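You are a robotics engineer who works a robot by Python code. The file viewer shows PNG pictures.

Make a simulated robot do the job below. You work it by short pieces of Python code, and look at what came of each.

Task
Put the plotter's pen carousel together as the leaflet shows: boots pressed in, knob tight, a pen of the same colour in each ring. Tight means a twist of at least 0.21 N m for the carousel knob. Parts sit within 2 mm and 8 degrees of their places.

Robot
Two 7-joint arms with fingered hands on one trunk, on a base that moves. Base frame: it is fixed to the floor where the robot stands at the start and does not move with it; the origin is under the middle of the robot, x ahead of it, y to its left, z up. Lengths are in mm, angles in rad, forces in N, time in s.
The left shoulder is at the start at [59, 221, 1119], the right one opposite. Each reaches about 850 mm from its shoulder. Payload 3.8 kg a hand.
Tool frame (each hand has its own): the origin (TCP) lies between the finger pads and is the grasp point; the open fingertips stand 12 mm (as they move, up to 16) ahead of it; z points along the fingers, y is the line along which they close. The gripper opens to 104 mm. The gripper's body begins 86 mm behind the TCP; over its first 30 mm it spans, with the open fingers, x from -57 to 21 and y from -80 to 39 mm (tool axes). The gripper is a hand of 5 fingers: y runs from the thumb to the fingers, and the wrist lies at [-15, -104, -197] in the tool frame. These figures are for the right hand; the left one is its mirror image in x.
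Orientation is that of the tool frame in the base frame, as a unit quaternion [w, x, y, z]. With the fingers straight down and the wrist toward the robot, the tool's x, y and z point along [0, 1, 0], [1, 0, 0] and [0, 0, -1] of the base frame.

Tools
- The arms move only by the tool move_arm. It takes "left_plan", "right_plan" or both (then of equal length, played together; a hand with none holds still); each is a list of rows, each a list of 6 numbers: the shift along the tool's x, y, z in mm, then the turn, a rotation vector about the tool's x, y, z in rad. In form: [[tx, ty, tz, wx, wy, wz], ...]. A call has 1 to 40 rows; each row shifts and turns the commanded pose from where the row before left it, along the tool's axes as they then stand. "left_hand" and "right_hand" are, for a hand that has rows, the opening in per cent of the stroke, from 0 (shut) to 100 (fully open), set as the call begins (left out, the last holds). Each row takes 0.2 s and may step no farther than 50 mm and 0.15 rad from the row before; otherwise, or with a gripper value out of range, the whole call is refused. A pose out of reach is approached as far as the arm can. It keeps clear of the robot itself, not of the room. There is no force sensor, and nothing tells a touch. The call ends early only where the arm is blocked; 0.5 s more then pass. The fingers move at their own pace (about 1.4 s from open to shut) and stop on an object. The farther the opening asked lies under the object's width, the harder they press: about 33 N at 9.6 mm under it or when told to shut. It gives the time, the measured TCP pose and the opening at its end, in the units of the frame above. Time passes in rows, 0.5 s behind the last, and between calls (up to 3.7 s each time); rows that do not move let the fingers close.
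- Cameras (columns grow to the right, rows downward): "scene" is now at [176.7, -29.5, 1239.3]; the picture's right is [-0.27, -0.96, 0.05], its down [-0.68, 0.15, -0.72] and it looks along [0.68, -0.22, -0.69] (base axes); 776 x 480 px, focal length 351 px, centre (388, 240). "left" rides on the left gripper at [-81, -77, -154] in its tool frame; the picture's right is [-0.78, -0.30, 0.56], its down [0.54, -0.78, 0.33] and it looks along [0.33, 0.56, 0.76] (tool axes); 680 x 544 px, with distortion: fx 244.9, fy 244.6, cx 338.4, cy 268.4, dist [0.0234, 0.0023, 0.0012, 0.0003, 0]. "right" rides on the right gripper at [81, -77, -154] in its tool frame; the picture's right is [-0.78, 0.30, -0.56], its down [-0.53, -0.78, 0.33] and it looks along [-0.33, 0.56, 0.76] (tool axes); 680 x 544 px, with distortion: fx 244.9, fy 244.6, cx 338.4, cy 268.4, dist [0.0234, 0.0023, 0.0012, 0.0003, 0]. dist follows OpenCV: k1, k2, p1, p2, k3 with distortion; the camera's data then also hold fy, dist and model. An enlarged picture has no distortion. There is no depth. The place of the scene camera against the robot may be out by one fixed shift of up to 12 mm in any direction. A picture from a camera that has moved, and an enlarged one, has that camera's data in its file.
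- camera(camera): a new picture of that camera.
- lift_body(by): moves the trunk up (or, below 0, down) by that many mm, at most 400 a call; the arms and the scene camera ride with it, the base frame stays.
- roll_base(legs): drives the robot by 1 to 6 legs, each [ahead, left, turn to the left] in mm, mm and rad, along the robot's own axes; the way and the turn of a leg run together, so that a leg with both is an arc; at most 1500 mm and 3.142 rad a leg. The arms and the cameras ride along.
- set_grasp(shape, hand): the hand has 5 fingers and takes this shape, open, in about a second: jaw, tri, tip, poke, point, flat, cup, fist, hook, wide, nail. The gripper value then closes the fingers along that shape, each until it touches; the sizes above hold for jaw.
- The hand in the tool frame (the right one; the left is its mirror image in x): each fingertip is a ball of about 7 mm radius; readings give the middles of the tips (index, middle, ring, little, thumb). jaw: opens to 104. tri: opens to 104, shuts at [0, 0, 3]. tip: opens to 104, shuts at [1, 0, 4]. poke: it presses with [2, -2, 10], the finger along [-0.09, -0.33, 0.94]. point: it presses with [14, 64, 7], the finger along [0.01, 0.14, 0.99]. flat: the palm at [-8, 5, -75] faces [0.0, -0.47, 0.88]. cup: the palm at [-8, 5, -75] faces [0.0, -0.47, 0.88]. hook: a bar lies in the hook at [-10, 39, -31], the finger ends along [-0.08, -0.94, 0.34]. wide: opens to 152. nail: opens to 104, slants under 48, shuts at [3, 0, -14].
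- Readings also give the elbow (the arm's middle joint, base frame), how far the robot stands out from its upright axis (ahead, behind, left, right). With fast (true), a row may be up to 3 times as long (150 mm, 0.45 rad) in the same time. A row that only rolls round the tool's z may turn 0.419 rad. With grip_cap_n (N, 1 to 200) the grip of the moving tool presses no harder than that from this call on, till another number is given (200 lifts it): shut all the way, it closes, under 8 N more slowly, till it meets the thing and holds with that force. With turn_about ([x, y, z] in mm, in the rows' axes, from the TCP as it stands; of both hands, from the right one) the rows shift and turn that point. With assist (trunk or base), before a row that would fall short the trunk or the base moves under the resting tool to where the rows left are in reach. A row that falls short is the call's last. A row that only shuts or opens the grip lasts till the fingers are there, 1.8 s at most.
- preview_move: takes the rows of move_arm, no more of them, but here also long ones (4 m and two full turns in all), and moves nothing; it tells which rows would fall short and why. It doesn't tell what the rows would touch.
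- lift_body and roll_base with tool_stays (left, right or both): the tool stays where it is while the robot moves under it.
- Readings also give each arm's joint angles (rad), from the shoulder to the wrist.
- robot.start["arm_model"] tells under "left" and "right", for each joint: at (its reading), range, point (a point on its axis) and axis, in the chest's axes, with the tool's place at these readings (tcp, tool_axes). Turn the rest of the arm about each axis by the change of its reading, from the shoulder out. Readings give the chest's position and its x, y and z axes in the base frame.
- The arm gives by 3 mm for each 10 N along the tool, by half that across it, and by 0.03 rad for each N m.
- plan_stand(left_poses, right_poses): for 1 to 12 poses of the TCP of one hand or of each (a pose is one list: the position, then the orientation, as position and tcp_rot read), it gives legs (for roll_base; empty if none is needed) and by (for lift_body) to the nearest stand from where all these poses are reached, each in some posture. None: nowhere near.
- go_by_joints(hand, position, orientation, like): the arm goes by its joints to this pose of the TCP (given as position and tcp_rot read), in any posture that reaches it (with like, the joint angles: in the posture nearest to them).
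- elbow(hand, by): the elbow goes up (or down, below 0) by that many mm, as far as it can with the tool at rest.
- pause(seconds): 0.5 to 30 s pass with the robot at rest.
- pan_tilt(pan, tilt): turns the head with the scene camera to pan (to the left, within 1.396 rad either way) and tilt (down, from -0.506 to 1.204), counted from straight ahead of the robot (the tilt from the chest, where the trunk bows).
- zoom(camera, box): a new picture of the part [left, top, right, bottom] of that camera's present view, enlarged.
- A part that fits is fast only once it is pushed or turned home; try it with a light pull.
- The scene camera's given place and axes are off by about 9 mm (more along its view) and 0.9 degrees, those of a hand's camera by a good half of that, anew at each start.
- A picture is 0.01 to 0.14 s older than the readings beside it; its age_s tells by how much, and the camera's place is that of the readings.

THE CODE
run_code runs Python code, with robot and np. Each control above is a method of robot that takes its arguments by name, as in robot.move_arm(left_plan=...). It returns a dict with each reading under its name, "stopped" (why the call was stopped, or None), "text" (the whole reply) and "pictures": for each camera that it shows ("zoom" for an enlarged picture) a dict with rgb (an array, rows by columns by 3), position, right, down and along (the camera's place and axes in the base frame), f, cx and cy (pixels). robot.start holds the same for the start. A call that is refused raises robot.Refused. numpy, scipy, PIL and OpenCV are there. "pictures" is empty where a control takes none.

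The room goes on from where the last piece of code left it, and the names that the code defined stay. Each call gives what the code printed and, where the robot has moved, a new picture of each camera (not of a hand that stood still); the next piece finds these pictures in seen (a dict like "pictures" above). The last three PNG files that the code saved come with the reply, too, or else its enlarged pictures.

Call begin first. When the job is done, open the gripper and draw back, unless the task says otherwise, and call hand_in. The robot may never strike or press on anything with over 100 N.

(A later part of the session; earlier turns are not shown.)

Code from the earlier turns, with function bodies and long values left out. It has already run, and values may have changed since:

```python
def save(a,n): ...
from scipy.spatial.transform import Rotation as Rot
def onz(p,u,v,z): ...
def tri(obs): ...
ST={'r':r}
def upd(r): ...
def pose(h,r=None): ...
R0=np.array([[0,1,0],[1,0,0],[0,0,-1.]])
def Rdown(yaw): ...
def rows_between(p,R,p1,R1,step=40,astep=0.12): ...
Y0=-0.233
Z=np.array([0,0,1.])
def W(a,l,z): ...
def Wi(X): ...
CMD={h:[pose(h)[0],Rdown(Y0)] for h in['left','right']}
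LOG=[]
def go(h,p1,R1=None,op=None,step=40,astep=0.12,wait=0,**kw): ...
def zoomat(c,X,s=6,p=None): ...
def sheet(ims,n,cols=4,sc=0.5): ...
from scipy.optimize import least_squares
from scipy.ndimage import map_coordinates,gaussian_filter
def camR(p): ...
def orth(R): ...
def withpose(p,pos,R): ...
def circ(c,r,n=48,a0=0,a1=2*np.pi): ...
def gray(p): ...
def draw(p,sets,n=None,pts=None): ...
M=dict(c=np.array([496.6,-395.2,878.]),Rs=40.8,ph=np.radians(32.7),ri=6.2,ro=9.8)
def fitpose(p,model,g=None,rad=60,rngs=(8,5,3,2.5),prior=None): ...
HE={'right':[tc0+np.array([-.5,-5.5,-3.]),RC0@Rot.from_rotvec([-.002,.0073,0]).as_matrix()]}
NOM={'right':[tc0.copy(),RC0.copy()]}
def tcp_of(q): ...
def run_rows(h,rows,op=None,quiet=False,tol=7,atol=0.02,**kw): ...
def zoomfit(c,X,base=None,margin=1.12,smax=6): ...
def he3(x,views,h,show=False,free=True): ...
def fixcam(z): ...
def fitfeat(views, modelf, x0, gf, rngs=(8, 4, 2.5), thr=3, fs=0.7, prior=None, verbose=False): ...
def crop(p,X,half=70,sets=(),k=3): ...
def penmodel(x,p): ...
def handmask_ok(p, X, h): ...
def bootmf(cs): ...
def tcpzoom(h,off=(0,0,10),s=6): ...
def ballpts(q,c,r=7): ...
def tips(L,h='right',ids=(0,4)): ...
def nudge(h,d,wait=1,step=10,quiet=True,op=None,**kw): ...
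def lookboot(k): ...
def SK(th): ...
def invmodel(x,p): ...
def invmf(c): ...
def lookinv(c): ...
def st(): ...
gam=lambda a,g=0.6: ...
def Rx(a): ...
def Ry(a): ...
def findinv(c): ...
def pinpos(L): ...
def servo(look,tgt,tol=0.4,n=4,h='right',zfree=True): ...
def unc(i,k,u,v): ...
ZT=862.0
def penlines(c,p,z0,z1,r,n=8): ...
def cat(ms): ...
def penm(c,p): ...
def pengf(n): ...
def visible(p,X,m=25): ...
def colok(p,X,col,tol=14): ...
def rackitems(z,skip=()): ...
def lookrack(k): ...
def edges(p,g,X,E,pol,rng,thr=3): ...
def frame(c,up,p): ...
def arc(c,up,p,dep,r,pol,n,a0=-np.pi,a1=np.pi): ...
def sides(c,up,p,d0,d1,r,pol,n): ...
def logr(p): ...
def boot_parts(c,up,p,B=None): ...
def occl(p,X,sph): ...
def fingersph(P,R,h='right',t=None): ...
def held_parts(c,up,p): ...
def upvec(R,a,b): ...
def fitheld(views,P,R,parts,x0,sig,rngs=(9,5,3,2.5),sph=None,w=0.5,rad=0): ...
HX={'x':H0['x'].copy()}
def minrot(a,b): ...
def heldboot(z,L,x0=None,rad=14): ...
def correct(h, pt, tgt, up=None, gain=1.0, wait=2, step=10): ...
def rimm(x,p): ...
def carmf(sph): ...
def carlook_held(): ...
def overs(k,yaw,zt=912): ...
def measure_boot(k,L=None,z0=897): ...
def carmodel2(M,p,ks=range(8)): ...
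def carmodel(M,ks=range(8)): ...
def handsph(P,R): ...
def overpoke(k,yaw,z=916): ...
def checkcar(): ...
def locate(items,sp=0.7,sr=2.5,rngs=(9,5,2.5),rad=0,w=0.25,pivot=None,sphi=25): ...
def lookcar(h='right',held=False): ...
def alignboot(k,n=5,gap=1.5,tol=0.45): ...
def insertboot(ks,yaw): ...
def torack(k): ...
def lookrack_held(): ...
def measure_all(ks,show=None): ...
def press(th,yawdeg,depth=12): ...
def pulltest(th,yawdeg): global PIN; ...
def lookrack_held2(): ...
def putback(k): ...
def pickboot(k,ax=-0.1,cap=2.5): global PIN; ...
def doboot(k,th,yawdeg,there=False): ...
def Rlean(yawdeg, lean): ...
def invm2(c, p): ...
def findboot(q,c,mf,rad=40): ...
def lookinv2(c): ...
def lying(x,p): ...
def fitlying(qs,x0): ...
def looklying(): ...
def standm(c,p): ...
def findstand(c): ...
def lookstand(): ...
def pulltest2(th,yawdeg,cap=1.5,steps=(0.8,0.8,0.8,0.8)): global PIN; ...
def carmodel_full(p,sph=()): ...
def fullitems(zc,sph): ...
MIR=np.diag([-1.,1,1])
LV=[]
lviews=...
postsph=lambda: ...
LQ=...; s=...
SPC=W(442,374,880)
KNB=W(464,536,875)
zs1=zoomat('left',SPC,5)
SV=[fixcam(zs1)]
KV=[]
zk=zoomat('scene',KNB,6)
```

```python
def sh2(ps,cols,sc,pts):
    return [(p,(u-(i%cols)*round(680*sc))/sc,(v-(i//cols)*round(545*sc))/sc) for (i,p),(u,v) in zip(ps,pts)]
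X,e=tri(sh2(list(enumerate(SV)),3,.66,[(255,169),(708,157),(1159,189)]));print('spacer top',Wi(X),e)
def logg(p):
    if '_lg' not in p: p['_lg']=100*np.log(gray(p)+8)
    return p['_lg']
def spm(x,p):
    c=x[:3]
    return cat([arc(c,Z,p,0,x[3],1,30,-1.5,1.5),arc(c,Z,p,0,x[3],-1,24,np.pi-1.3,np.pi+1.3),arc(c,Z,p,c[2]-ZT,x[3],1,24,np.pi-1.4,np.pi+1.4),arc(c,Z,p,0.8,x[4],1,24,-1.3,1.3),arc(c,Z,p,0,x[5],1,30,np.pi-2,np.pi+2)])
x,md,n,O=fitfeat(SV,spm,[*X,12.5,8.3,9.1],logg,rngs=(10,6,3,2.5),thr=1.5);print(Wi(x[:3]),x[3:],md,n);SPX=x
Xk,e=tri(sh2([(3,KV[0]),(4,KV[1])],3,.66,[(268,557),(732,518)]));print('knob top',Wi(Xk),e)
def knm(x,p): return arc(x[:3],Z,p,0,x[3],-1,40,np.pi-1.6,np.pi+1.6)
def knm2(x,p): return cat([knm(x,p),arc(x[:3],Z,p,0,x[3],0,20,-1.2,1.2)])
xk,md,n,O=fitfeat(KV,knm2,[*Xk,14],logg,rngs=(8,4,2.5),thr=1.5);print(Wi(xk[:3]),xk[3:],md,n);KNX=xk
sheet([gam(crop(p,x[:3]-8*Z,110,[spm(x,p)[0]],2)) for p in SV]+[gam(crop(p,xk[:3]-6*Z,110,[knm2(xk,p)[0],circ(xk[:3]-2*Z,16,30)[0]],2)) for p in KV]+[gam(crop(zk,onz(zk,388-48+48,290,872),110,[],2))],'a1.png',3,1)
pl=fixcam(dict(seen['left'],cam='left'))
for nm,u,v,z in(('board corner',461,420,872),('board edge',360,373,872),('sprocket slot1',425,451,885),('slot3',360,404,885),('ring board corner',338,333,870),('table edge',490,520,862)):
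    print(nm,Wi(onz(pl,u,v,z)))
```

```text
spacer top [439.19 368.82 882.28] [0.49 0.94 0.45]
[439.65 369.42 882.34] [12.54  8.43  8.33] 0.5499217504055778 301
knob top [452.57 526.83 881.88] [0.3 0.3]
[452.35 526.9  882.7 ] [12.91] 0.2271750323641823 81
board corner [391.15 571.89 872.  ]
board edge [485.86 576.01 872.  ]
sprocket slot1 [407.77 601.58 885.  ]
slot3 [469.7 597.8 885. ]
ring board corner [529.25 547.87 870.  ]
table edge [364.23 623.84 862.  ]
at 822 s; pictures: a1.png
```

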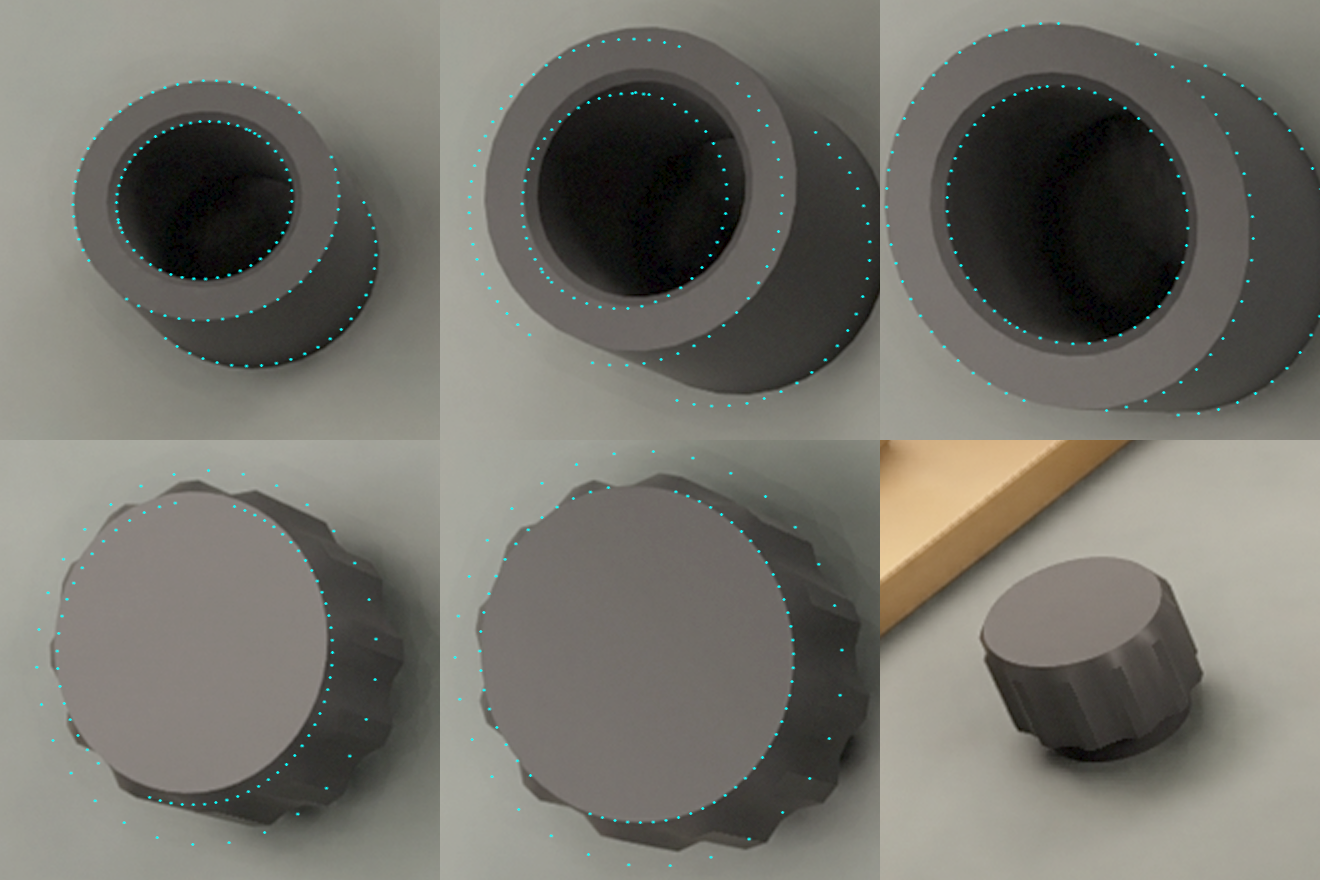

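```python
def fingersph(P,R,h='right',t=None):
    t=np.array(t if t is not None else ST['r'][h+'_fingertips'],float);o=[];sx=1 if h=='right' else -1
    act=[0]+([1] if ST['r'][h+'_shape'] in('tri','jaw') else [])+([2] if ST['r'][h+'_shape']=='jaw' else [])
    for s_ in np.linspace(0,1,5):
        for i in act:
            o.append((t[i]+s_*np.array([0,10.5,-13]),7.3+1.5*s_));o.append((t[i]+np.array([0,10.5,-13])+s_*np.array([sx*1,10,-22]),9))
        o.append((t[4]+s_*np.array([0,-11,-14]),8.0+2.5*s_));o.append((t[4]+np.array([0,-11,-14])+s_*np.array([0,-12,-25]),10.5))
    return [(P+R@c,r) for c,r in o]
def handsph(P,R,h='right'):
    m=np.eye(3) if h=='right' else MIR;t=np.array(ST['r'][h+'_fingertips'],float);ty=t[4][1]+14;iy=t[0][1]-14
    ex=[((0,-28+ty*.5,-60),20),((0,-28+ty*.3,-80),22),((5,35+iy*.6,-50),10),((8,35,-70),12),((-27,0,-38),10),((0,0,-95),28)]
    if ST['r'][h+'_shape']=='tip': ex+=[((-12,0,-33),10),((-12,15,-36),10)]
    return fingersph(P,R,h)+[(P+R@m@np.array(c),r) for c,r in ex]
SP=dict(r=12.5,rb=8.35,h=20.2)
def sp_parts(c,up,p):
    return [(cat([arc(c,up,p,0,SP['r'],1,30,-1.5,1.5),sides(c,up,p,1,SP['h']-1,SP['r'],1,12),arc(c,up,p,SP['h'],SP['r'],1,26,np.pi-1.45,np.pi+1.45)]),logg,1.5),
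            (cat([arc(c,up,p,0,SP['r'],-1,24,np.pi-1.3,np.pi+1.3),arc(c,up,p,0.8,SP['rb'],1,44)]),logg,1.2)]
def lookpart(h,parts,c,s=5,rad=30,**kw):
    P,R=pose(h);z=tcpzoom(h,R.T@(c-8*Z-P),s);P,R=tcp_of(fixcam(z));sph=handsph(P,R,h)
    n=len(parts(c,Z,fixcam(z)))
    def mk(i):
        def mf(p):
            X,E,Pp=parts(c,Z,p)[i][0];ok=occl(p,X,sph);return X[ok],E[ok],Pp[ok]
        return mf
    def mg(i):
        _,gf,thr=parts(c,Z,fixcam(z))[i];return lambda p:gf(p)*(3/thr)
    L=locate([(z,mk(i),mg(i)) for i in range(n)],rad=rad,sp=0.7,sr=2,**kw);ST['Pv']=L['P'];return L
def refind(L,c):
    # move the part (not the hand) by the lateral misfit of the last look
    return c-np.r_[L['dx'][:2],0]
go('left',W(440,400,990),Rdown(Y0-0.2),quiet=True)
r=upd(robot.set_grasp(shape='tri',hand='left'))
YS=Y0-0.3;cs_=np.r_[SPX[:2],ZT+20.2]
go('left',cs_+45*Z,Rdown(YS),op=36,wait=3);print(ST['r']['left_fingertips'])
L=lookpart('left',sp_parts,cs_);print(L['P']-cs_,L['med'],L['inl'],L['n'],L['dx'])
PL=np.array([0,1.2,3.3])
nudge('left',cs_+8*Z-(L['P']+L['R']@PL),wait=2)
L=lookpart('left',sp_parts,cs_);print(L['P']+L['R']@PL-cs_,L['med'],L['inl'],L['n'],L['dx'])
save(gam(draw(L['qs'][0],[o[0] for o in L['O']]+tips(L,'left',(0,1,4)))),'a1.png')
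```

```text
left cmd [439.65 369.42 927.2 ] err [-1.53 -3.36  0.3 ] mrad [3. 2. 0.] open 38.4 q [ 1.56  1.76 -1.4   2.16  1.52 -0.91  0.13]
[[-8.6, 24.2, 3.9], [8.8, 24.6, 2.9], [24.8, -7.5, -56.8], [36.5, -8.3, -61.6], [0.9, -26.8, 2.7]]
[-2.38 -1.42 45.23] 0.14736272518574334 126 138 [-0.32  0.86  0.02  1.49  0.26  0.83  0.  ]
[0.31 1.58 7.61] 0.19441397208619698 121 127 [-0.41  0.84 -0.15  0.97  0.49  0.79  0.  ]
at 828 s; pictures: scene, left, a1.png
```

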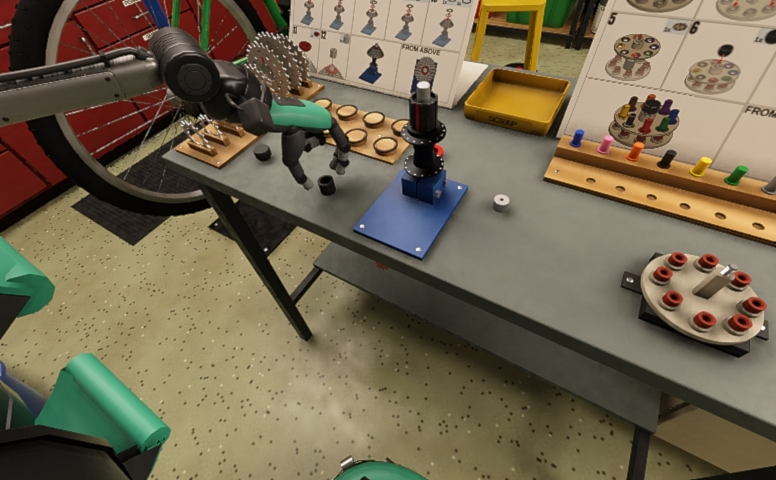

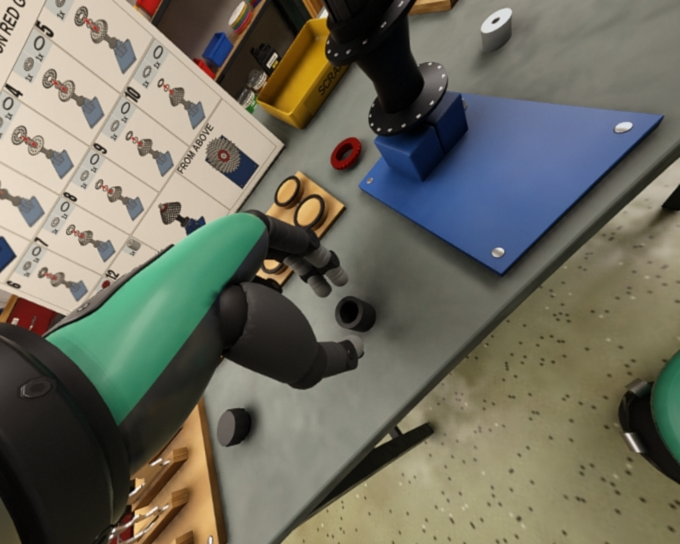

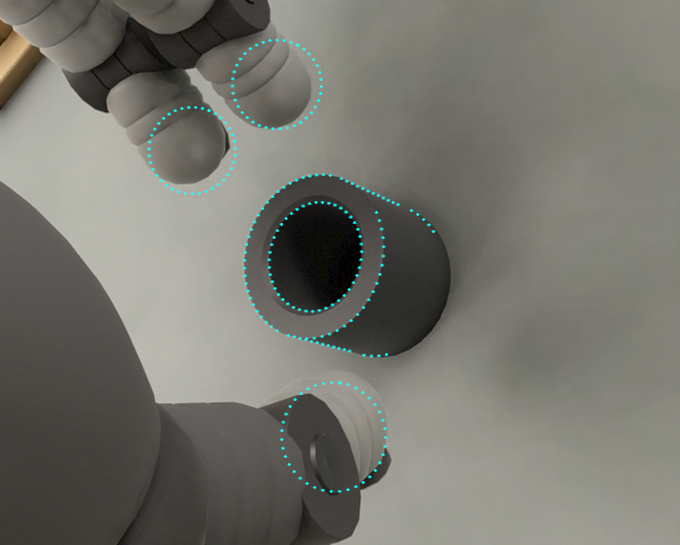

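```python
for i in range(4):
    e=cs_-7*Z-(L['P']+L['R']@PL);print(e)
    if np.linalg.norm(e)<0.8: break
    nudge('left',e,wait=2,step=6);L=lookpart('left',sp_parts,cs_)
def stl():
    r=ST['r'];t=r['left_fingertips'];print(r['time_s'],r['left_opening'],t[0],t[1],t[4])
run_rows('left',[[0.]*6],op=0,grip_cap_n=6,quiet=True);run_rows('left',[[0.]*6]*4,quiet=True);stl()
nudge('left',[0,0,8],step=3,wait=2);stl()
def heldpart(h,parts,x0,sig,L=None,off=(0,0,6),s=5,rad=16):
    z=tcpzoom(h,off,s)
    q=fixcam(z) if L is None else withpose(z,L['qs'][0]['position'],camR(L['qs'][0]))
    P,R=tcp_of(q);H=fitheld([q],P,R,parts,x0,np.array(sig),rad=rad,sph=handsph(P,R,h));H['q']=q;H['P']=P;H['R']=R;ST['Pv']=P;return H
H=heldpart('left',sp_parts,[0,1.2,-3.7,0,0],[1.5,1.5,.7,.1,.1]);print(H['x'],H['sd'],H['inl'],H['n']);i0=gam(crop(H['q'],H['c']-8*H['up'],140,H['pts'][0],2))
upd(robot.pause(seconds=5));stl()
H=heldpart('left',sp_parts,[0,1.2,-3.7,0,0],[1.5,1.5,.7,.1,.1]);print(H['x'],H['sd'],H['inl'],H['n']);i1=gam(crop(H['q'],H['c']-8*H['up'],140,H['pts'][0],2))
sheet([i0,i1],'a1.png',2,1)
```

```text
[ -0.31  -1.58 -14.61]
[ 0.73  1.37 -0.31]
[-1.03 -1.37  0.47]
[-0.42 -0.08  0.74]
833.4 18.1 [-7.7, 15.4, 4.2] [8.8, 15.1, 4.6] [0.4, -17.6, 3.0]
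834.5 17.7 [-9.1, 15.4, 4.0] [7.9, 14.9, 4.8] [-1.0, -16.9, 3.0]
[-0.06  0.9  -2.82 -0.01  0.  ] [0.2  0.18 0.36 0.   0.01] 75 83
839.5 17.1 [-9.1, 15.4, 4.0] [7.9, 14.9, 4.8] [-2.1, -17.6, 2.9]
[-0.53  0.95 -2.7  -0.03  0.01] [0.2  0.18 0.36 0.   0.01] 77 85
at 840 s; pictures: scene, left, a1.png
```

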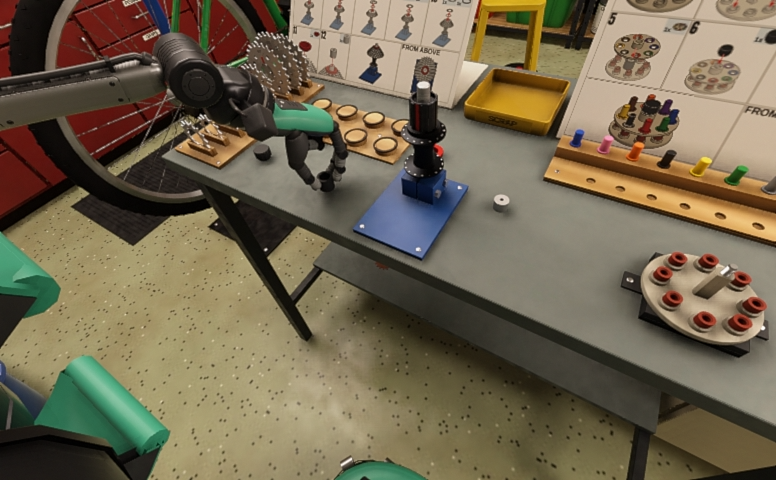

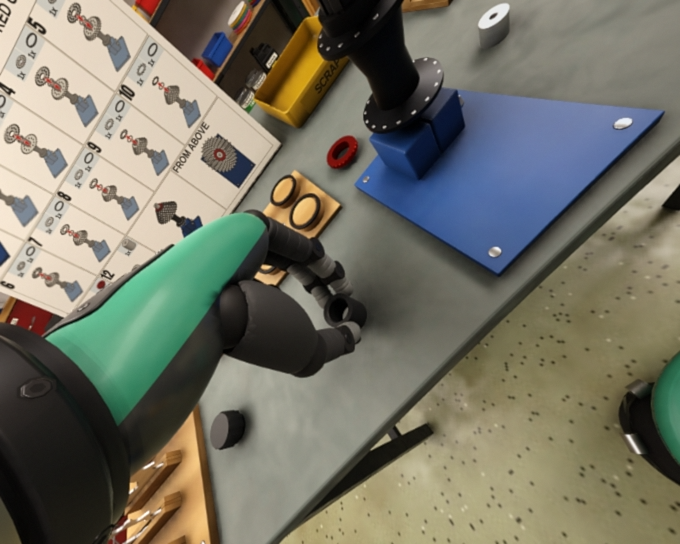

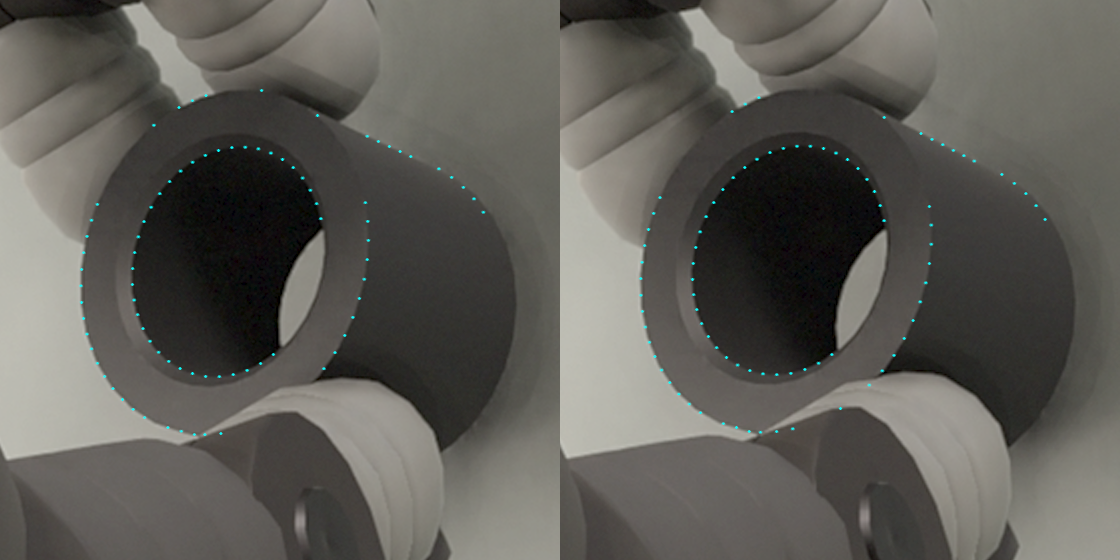

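```python
def path(h,pts,wait=2,**kw):
    p,R=CMD[h];rows=[]
    for p1,R1,stp in pts:
        R1=R if R1 is None else R1;rows+=rows_between(p,R,np.array(p1,float),R1,stp,0.13);p,R=np.array(p1,float),R1
    rows+=[[0.]*6]*wait
    while rows: r=run_rows(h,rows[:40],**kw);rows=rows[40:]
    return r
YS2=Y0-0.5
path('left',[(W(435,365,925),None,20),(W(430,100,935),Rdown(YS2),35),(W(450,-20,965),None,35),(np.r_[M['c'][:2],963],None,25)]);stl()
def lookfull(h,extra=()):
    zc=zoomfit(h,np.vstack([circ(M['c'],53,16)[0],circ(M['c']+9*Z,48,16)[0]]),None,1.06);P,R=tcp_of(fixcam(zc))
    sph=handsph(P,R,h)+postsph()+[(P+R@np.array(c),r) for c,r in extra]
    L=locate(fullitems(zc,sph),rad=20,rngs=(7,4,2.5,2.5),w=0.15,pivot=M['c'].copy());ST['Pv']=L['P']
    if L['inl']>0.6*L['n']: M['ph']+=L['dx'][6]/1000
    else: print('POOR carousel fit',L['inl'],L['n'])
    return L
SPS=[((0,1,2),15),((0,1,12),15)]
def looksp():
    L=lookfull('left',SPS);H=heldpart('left',sp_parts,[HX['x'][0],HX['x'][1],-2.7,HX['x'][3],HX['x'][4]],[1.5,1.5,.5,.1,.1],L);HX['x']=H['x'];H['bot']=H['c']-SP['h']*H['up']
    print(' t',ST['r']['time_s'],'bottom-post',H['bot']-M['c'],'up',H['up'][:2],'x',H['x'],H['inl'],H['n'],'car',L['med'].round(2),L['inl'],L['n']);return L,H
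HX['x']=H['x'];L,H=looksp()
for i in range(2):
    correct('left',H['bot'],M['c']+(46.5-4*i)*Z,H['up'] if np.linalg.norm(H['up'][:2])>0.03 else None);L,H=looksp()
zr=zoomat('right',M['c']+45*Z,6);upd(robot.pan_tilt(pan=-0.25,tilt=0.75));z2=zoomat('scene',M['c']+45*Z,6)
sheet([gam(crop(H['q'],H['c']-8*H['up'],140,H['pts'][0],2)),gam(zr['rgb']),gam(z2['rgb'][:,120:660])],'a1.png',3,0.8)
```

```text
left cmd [ 481.54 -116.99  963.  ] err [ 1.23 -3.08  2.3 ] mrad [-0.  0.  3.] open 18.1 q [ 1.73  0.26 -1.44  1.76  1.03 -1.34  1.03]
843.9 18.1 [-9.1, 15.4, 4.0] [9.8, 12.5, 3.0] [-2.2, -18.0, 2.9]
 t 843.9 bottom-post [ 0.02 -2.78 59.58] up [-0.02 -0.04] x [-0.94  0.41 -2.55 -0.05  0.01] 82 88 car 0.22 743 765
 t 844.8 bottom-post [-0.48  0.06 45.51] up [-0.  0.] x [-0.94  0.42 -2.55 -0.05  0.01] 80 92 car 0.22 689 702
 t 845.5 bottom-post [-1.47  0.37 43.52] up [0.01 0.03] x [-1.27 -0.82 -3.87 -0.02  0.  ] 75 100 car 0.22 693 709
at 847 s; pictures: scene, left, a1.png
```

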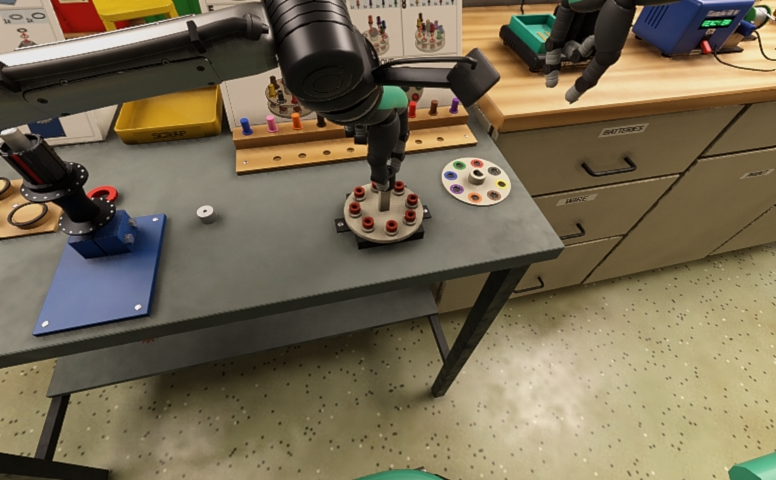

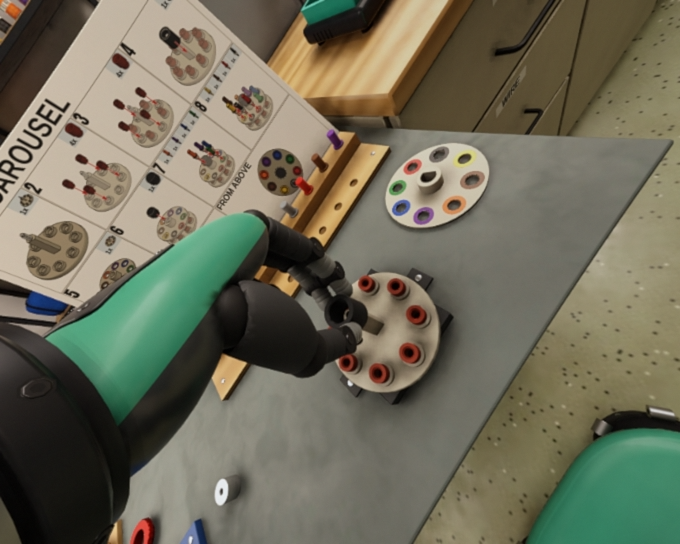

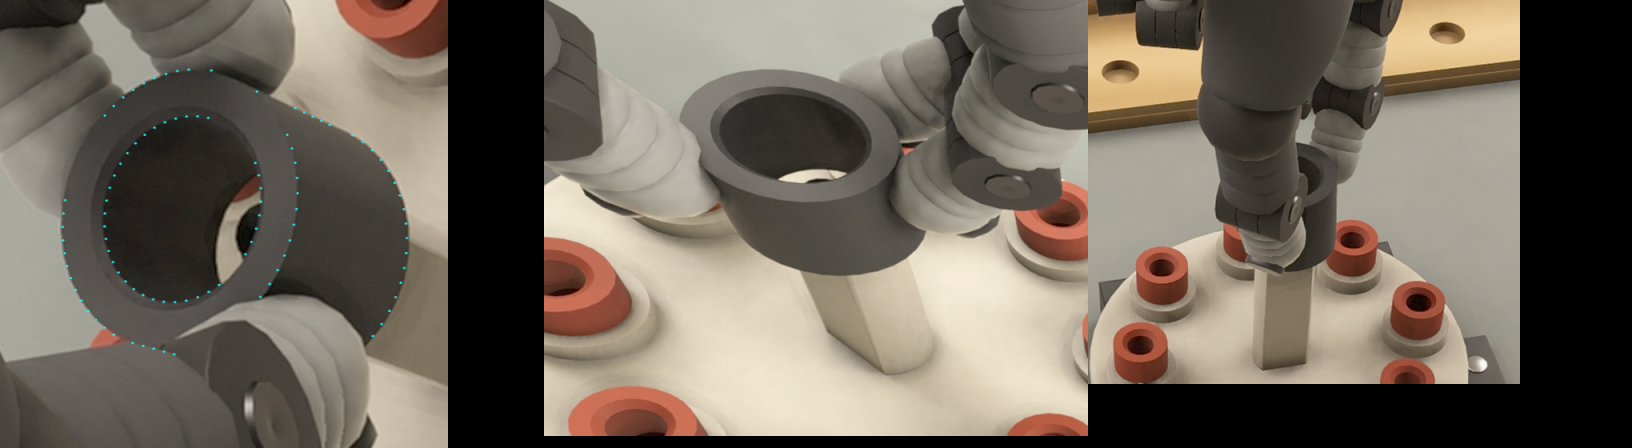

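```python
def otherview(hv,X,hh,extra=(),s=6):
    # look with the idle hand hv at X; the working hand hh may hide parts
    zc=zoomfit(hv,np.vstack([circ(M['c'],53,16)[0],circ(M['c']+9*Z,48,16)[0]]),None,1.0);P,R=pose(hh)
    sph=handsph(P,R,hh)+postsph()+[(P+R@np.array(c),r) for c,r in extra]
    ph=M['ph'];L=locate(fullitems(zc,sph),rad=20,rngs=(7,4,2.5,2.5),w=0.15,sp=1.2,sr=4)
    z=zoomat(hv,X,s);print('   other cam',L['med'].round(2),L['inl'],L['n'],L['dx']);return withpose(z,L['qs'][0]['position'],camR(L['qs'][0]))
L=lookfull('left',SPS);z=tcpzoom('left',(0,0,6),5);ql=withpose(z,L['qs'][0]['position'],camR(L['qs'][0]));qr=otherview('right',M['c']+52*Z,'left',SPS)
for hh in(20.2,21,22,23):
    SP['h']=hh;H=fitheld([ql,qr],L['P'],L['R'],sp_parts,[-.94,.42,-2.55,-.05,.01],np.array([2,2,2,.1,.1]),sph=handsph(L['P'],L['R'],'left'),rngs=(12,8,5,3,2.5))
    print(hh,H['x'],H['c']-hh*H['up']-M['c'],H['med'].round(2),H['inl'],H['n'])
SP['h']=22;H=fitheld([ql,qr],L['P'],L['R'],sp_parts,[-.94,.42,-2.55,-.05,.01],np.array([2,2,2,.1,.1]),sph=handsph(L['P'],L['R'],'left'),rngs=(12,8,5,3,2.5))
sheet([gam(draw(ql,H['pts'][0])),gam(draw(qr,H['pts'][1]))],'a1.png',2,1)
```

```text
other cam 0.24 698 713 [-0.67  0.11  0.22  1.1   2.4  -4.54  0.  ]
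20.2 [-0.85 -0.35 -2.84  0.   -0.02] [-0.66 -0.28 42.62] 0.29 162 179
21 [-0.85 -0.35 -2.84  0.   -0.02] [-0.77 -0.31 41.82] 0.35 170 201
22 [-0.81 -0.34 -2.82 -0.01 -0.02] [-0.48 -0.27 40.79] 0.4 190 213
23 [-0.82 -0.35 -2.81 -0.   -0.02] [-0.61 -0.41 39.79] 0.29 159 179
at 847 s; pictures: a1.png
```

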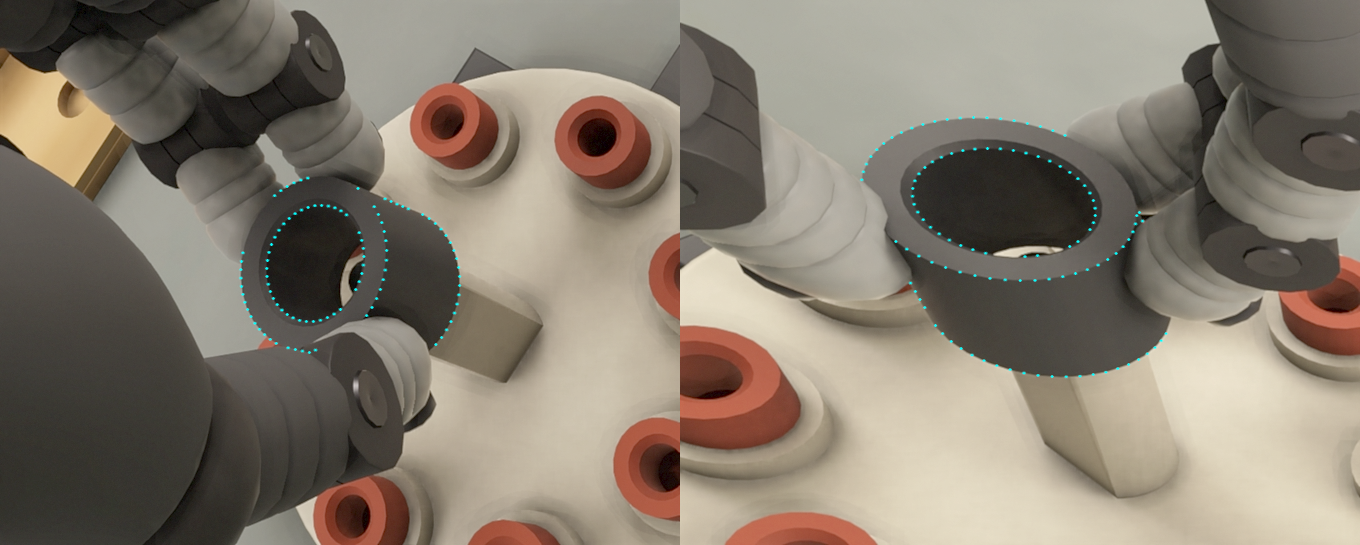

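```python
SP['h']=21.8;HX['x']=H['x']
def looksp2(both=True):
    L=lookfull('left',SPS);z=tcpzoom('left',(0,0,6),5);vs=[withpose(z,L['qs'][0]['position'],camR(L['qs'][0]))]
    if both: vs.append(otherview('right',L['P']-6*Z,'left',SPS))
    H=fitheld(vs,L['P'],L['R'],sp_parts,HX['x'],np.array([1.5,1.5,1.5 if both else .4,.1,.1]),sph=handsph(L['P'],L['R'],'left'),rngs=(10,5,3,2.5));HX['x']=H['x']
    H['bot']=H['c']-SP['h']*H['up'];H['vs']=vs;ST['Pv']=L['P']
    print(' t',ST['r']['time_s'],'bottom-post',H['bot']-M['c'],'up',H['up'][:2],'x',H['x'],H['inl'],H['n']);return L,H
L,H=looksp2()
for zt in(36.5,36.0,32,25,12,-1):
    d=H['bot']-M['c']
    if zt<35 and (np.linalg.norm(d[:2])>1.3 or np.linalg.norm(H['up'][:2])>0.08 or abs(H['x'][2]+2.8)>2): print('stop');break
    nudge('left',[-.7*d[0],-.7*d[1],zt-d[2]],wait=2,step=3);L,H=looksp2()
sheet([gam(draw(H['vs'][0],H['pts'][0])),gam(draw(H['vs'][1],H['pts'][1]))],'a1.png',2,1)
```

```text
other cam 0.25 698 714 [-0.67  0.14  0.23  1.03  2.39 -4.57  0.  ]
 t 847.0 bottom-post [-0.54 -0.3  40.98] up [0.   0.05] x [-0.81 -0.35 -2.8  -0.   -0.02] 197 213
   other cam 0.26 705 723 [-0.69  0.14  0.22  1.36  2.66 -5.25  0.  ]
 t 847.9 bottom-post [ 0.36  0.27 37.43] up [0.   0.05] x [-0.73 -0.26 -2.67 -0.   -0.02] 193 206
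   other cam 0.26 682 698 [-0.63  0.1   0.22  1.19  2.5  -4.61  0.  ]
 t 848.6 bottom-post [-0.32  0.57 35.01] up [0.   0.05] x [-0.81 -0.32 -2.77 -0.   -0.02] 181 206
   other cam 0.26 677 693 [-0.57  0.05  0.23  0.99  2.39 -3.91  0.  ]
 t 849.5 bottom-post [-0.64  0.07 32.79] up [-0.    0.05] x [-0.85 -0.31 -2.78 -0.01 -0.03] 184 206
   other cam 0.26 685 706 [-0.33  0.21  0.27  0.79  2.46 -4.97  0.  ]
 t 850.6 bottom-post [-0.25 -0.2  24.36] up [-0.    0.06] x [-0.79 -0.23 -2.81 -0.01 -0.03] 183 200
   other cam 0.29 667 713 [-0.75  0.06  0.3   0.96  3.07 -4.28  0.  ]
 t 852.1 bottom-post [ 0.68 -0.33 11.54] up [-0.01  0.03] x [-1.36 -0.25 -2.77 -0.03 -0.02] 121 145
   other cam 0.28 656 693 [-0.79 -0.12  0.34  1.37  2.8  -3.89  0.  ]
 t 853.6 bottom-post [-0.1  -0.24 -0.84] up [0.   0.03] x [-1.44  0.19 -2.88 -0.02 -0.01] 99 129
at 854 s; pictures: scene, left, a1.png
```

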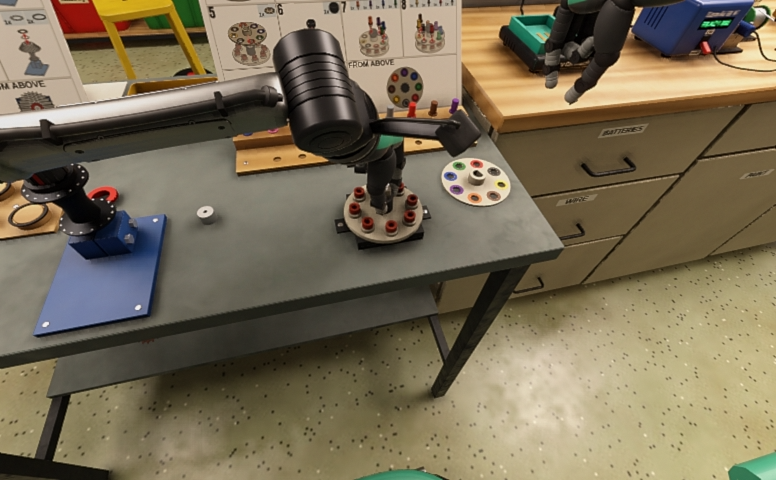

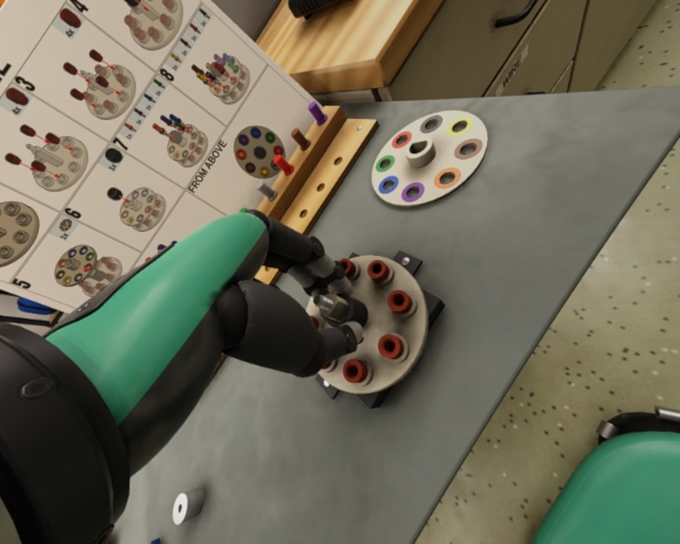

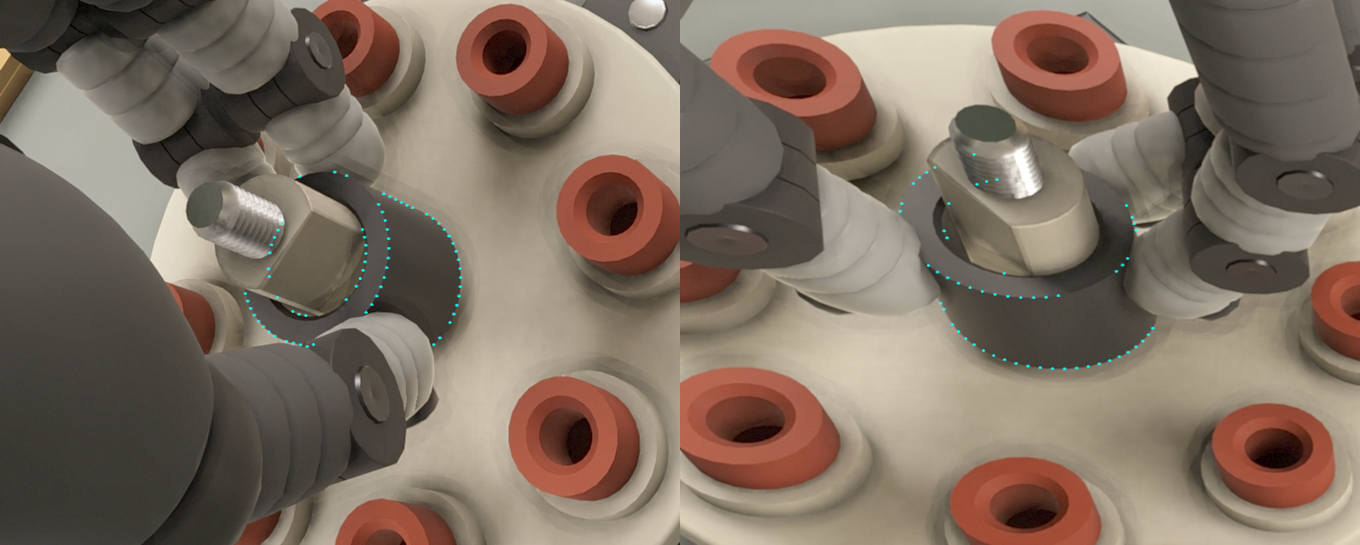

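```python
nudge('left',[0,0,-3.6],wait=2,step=2);L,H=looksp2()
run_rows('left',[[0.]*6]*6,op=29,quiet=True);stl()
nudge('left',[0,0,20],step=5,wait=0);nudge('left',[0,0,50],step=15,wait=0)
path('left',[(W(440,40,985),Rdown(Y0-0.4),35),(W(430,130,1000),None,35)])
go('right',W(490,-200,975),Rdown(Y0+0.1),wait=2)
L=lookfull('right');q=L['qs'][0]
H=fitheld([q],M['c']+17*Z,R0,sp_parts,[0,0,0,0,0],np.array([.3,.3,2,.02,.02]),sph=[(M['c']+dz*Z,8.5 if dz<33 else 4) for dz in range(22,47,3)]);print('spacer top',H['c']-M['c'],H['inl'],H['n'],np.degrees(M['ph']))
draw(q,H['pts'][0],'a1.png')
DC=W(515,-262,866);DV=[]
for p_,yw in((W(540,-330,960),0.1),(W(540,-290,950),0.9),(W(490,-300,970),-0.4)):
    go('right',p_,Rdown(Y0+yw),wait=2);DV.append(fixcam(zoomfit('right',circ(DC,62,16)[0],None,1.05)))
sheet([p['rgb'] for p in DV],'a2.png',3,0.75)
```

```text
other cam 0.29 663 702 [-0.83 -0.13  0.39  1.35  2.81 -4.19  0.  ]
 t 854.5 bottom-post [ 0.3  -0.11 -4.15] up [-0.01  0.02] x [-1.71  0.13 -2.97 -0.03 -0.01] 102 131
856.9 29.7 [-9.3, 21.6, 3.7] [9.0, 22.2, 4.1] [-0.1, -22.4, 3.0]
left cmd [ 430.  130. 1000.] err [-1.18  4.14  0.1 ] mrad [-0.  0.  0.] open 30.5 q [ 1.68  1.15 -1.24  2.35  1.28 -1.33  0.82]
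right cmd [ 490. -200.  975.] err [-0.23  1.93  2.8 ] mrad [-3.  0.  3.] open 17.0 q [ 1.87  1.21 -1.54  2.21  1.18 -1.27  0.96]
spacer top [ 0.43  0.43 16.05] 78 80 32.715099539575114
right cmd [ 540. -330.  960.] err [-1.05 -0.39  2.6 ] mrad [-3.  0.  4.] open 17.0 q [ 1.75  1.37 -1.51  1.91  1.3  -1.07  0.51]
right cmd [ 540. -290.  950.] err [-0.82 -1.07  2.7 ] mrad [ 3. -4. -1.] open 17.0 q [ 1.7   1.26 -1.43  1.68  1.88 -1.1  -0.53]
right cmd [ 490. -300.  970.] err [0.71 0.1  1.3 ] mrad [ 0. -4.  2.] open 17.0 q [ 1.75  1.35 -1.43  2.19  1.04 -1.48  1.25]
at 871 s; pictures: scene, right, left, a1.png, a2.png
```

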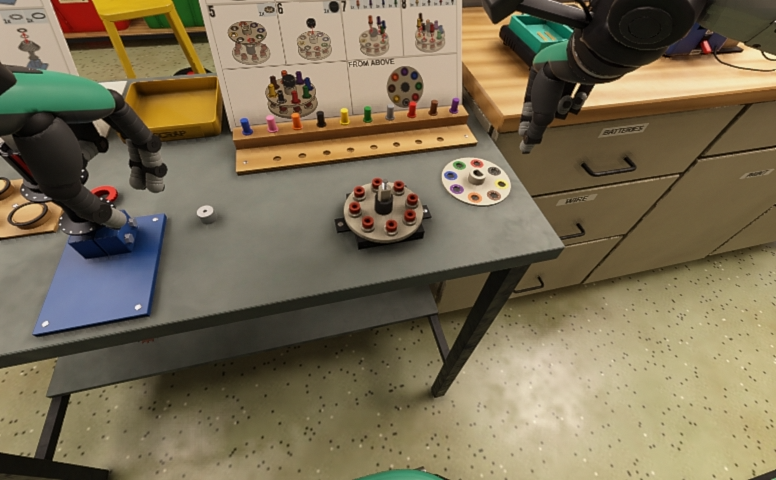

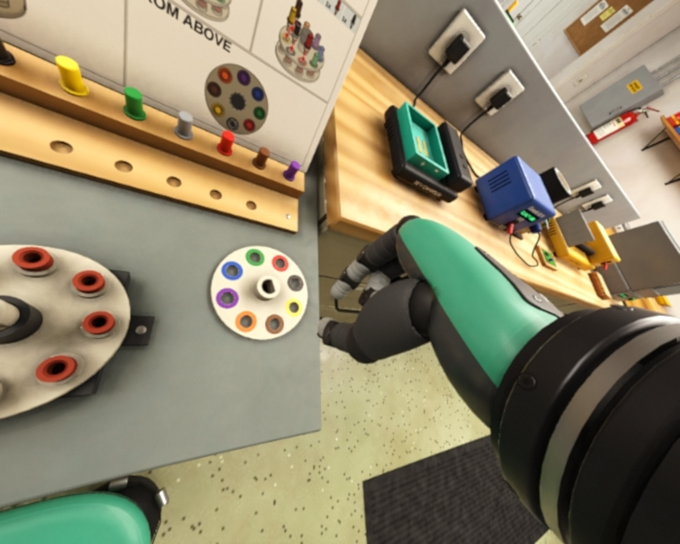

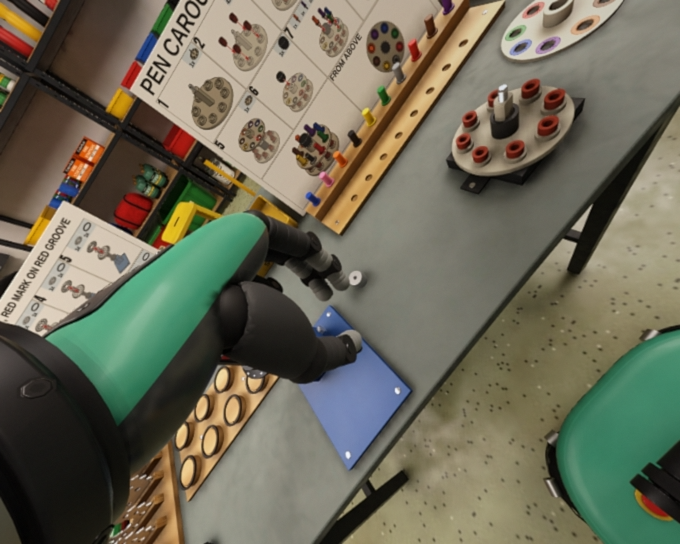

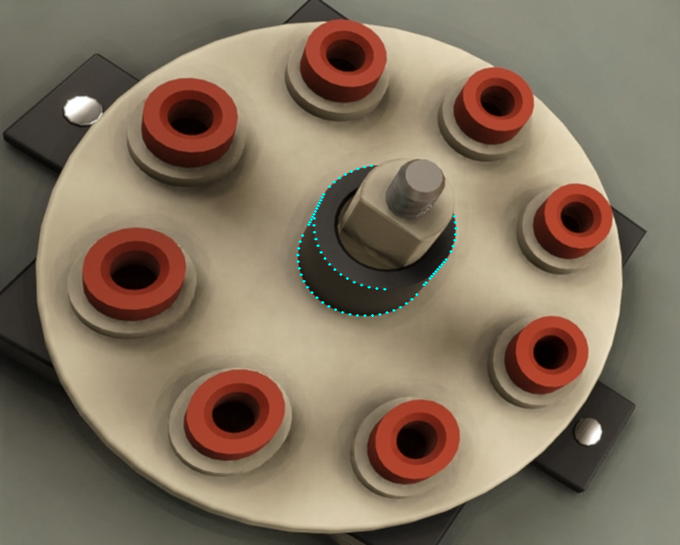

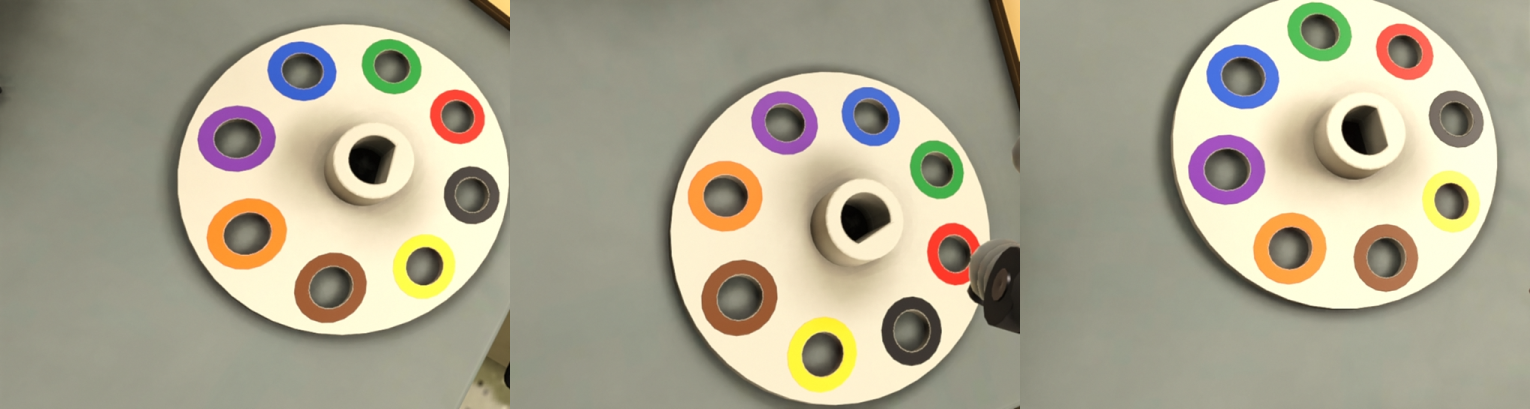

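```python
RINGS=['black','red','green','blue','purple','orange','brown','yellow']   # counter-clockwise from the flat
pts0=[(471,195),(457,116),(391,66),(302,70),(236,138),(246,233),(330,287),(424,266)]
pts1=[(911,331),(954,253),(936,169),(871,116),(784,122),(724,195),(739,297),(821,353)]
pts2=[(1456,118),(1404,51),(1319,31),(1243,76),(1226,169),(1289,248),(1385,257),(1451,201)]
XS=np.array([tri(sh2(list(enumerate(DV)),3,.75,[pts0[i],pts1[i],pts2[i]]))[0] for i in range(8)]);c=XS.mean(0);print(Wi(c),np.linalg.norm(XS-c,axis=1),np.degrees(np.arctan2((XS-c)[:,1],(XS-c)[:,0])-Y0))
Xh,e=tri(sh2(list(enumerate(DV)),3,.75,[(374,159),(865,216),(1365,130)]));print('hub top',Xh-c,e)
DP=dict(ro=11.,rh=6.2,hr=13.,hh=15.,R=54.,th=4.)
def minch(p):
    if '_m' not in p: p['_m']=gaussian_filter(p['rgb'].astype(float).min(2),0.8)
    return p['_m']
def dframe(up,ph):
    e1=np.array([np.cos(ph),np.sin(ph),0]);e1=e1-up*(e1@up);e1/=np.linalg.norm(e1);return e1,np.cross(up,e1)
def ringc(c,up,ph,i):
    e1,e2=dframe(up,ph);return c+40*(np.cos(i*np.pi/4)*e1+np.sin(i*np.pi/4)*e2)
def ringsm(c,up,ph,p,D=None,n=28):
    D=D or DP;return cat([arc(ringc(c,up,ph,i),up,p,0,D['ro'],1,n) for i in range(8)])
ph=np.arctan2((XS-c)[0,1],(XS-c)[0,0]);xs=[]
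for p in DV:
    x,md,n,O=fitfeat([p],lambda x,p:ringsm(x[:3],Z,x[3],p,dict(DP,ro=x[4])),[*c,ph,11],minch,rngs=(12,6,3,2.5));xs.append(x);print(Wi(x[:3]),np.degrees(x[3]-Y0).round(1),x[4].round(2),round(md,2),n)
xm=np.mean(xs,0);DP['ro']=xm[4];DC=xm[:3];DPH=xm[3]
DV2=[fitpose(p,ringsm(DC,Z,DPH,p),g=minch(p),rad=0) if False else withpose(p,p['position']+DC-x[:3],camR(p)) for p,x in zip(DV,xs)]
def hubm(x,p): return arc(DC+x[0]*Z,Z,p,0,x[1],-1,30,np.pi-1.4,np.pi+1.4)
def hubm2(x,p): return cat([hubm(x,p),arc(DC+(x[0]-.3)*Z,Z,p,0,x[2],1,30,0,2*np.pi)])
x,md,n,O=fitfeat(DV2,hubm,[(Xh-c)[2],12.8],gray,rngs=(8,4,2.5));print('hub',x,md,n)
sheet([gam(crop(p,DC+8*Z,110,[hubm(x,p)[0],circ(DC+x[0]*Z,8.4,40)[0],circ(DC,13,40)[0]],2),1.3) for p in DV2]+[crop(p,ringc(DC,Z,DPH,4),110,[circ(ringc(DC,Z,DPH,4),6.2,30)[0],ringsm(DC,Z,DPH,p)[0],circ(DC,54,200)[0]],2) for p in DV2],'a1.png',3,1)
```

```text
[ 532.46 -277.1   863.29] [40.67 40.43 40.27 40.17 40.41 40.5  40.18 40.27] [ -68.85  -23.99   20.94   65.92  111.04  155.77 -159.03 -114.43]
hub top [-0.06  0.36 14.64] [0.52 0.41 0.22]
[ 531.95 -277.54  865.39] -69.2 10.82 0.13 224
[ 531.44 -277.39  865.62] -69.2 10.82 0.14 219
[ 532.26 -277.05  864.8 ] -69.1 10.84 0.15 224
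hub [13.72 12.89] 0.1827012943810926 90
at 871 s; pictures: a1.png
```

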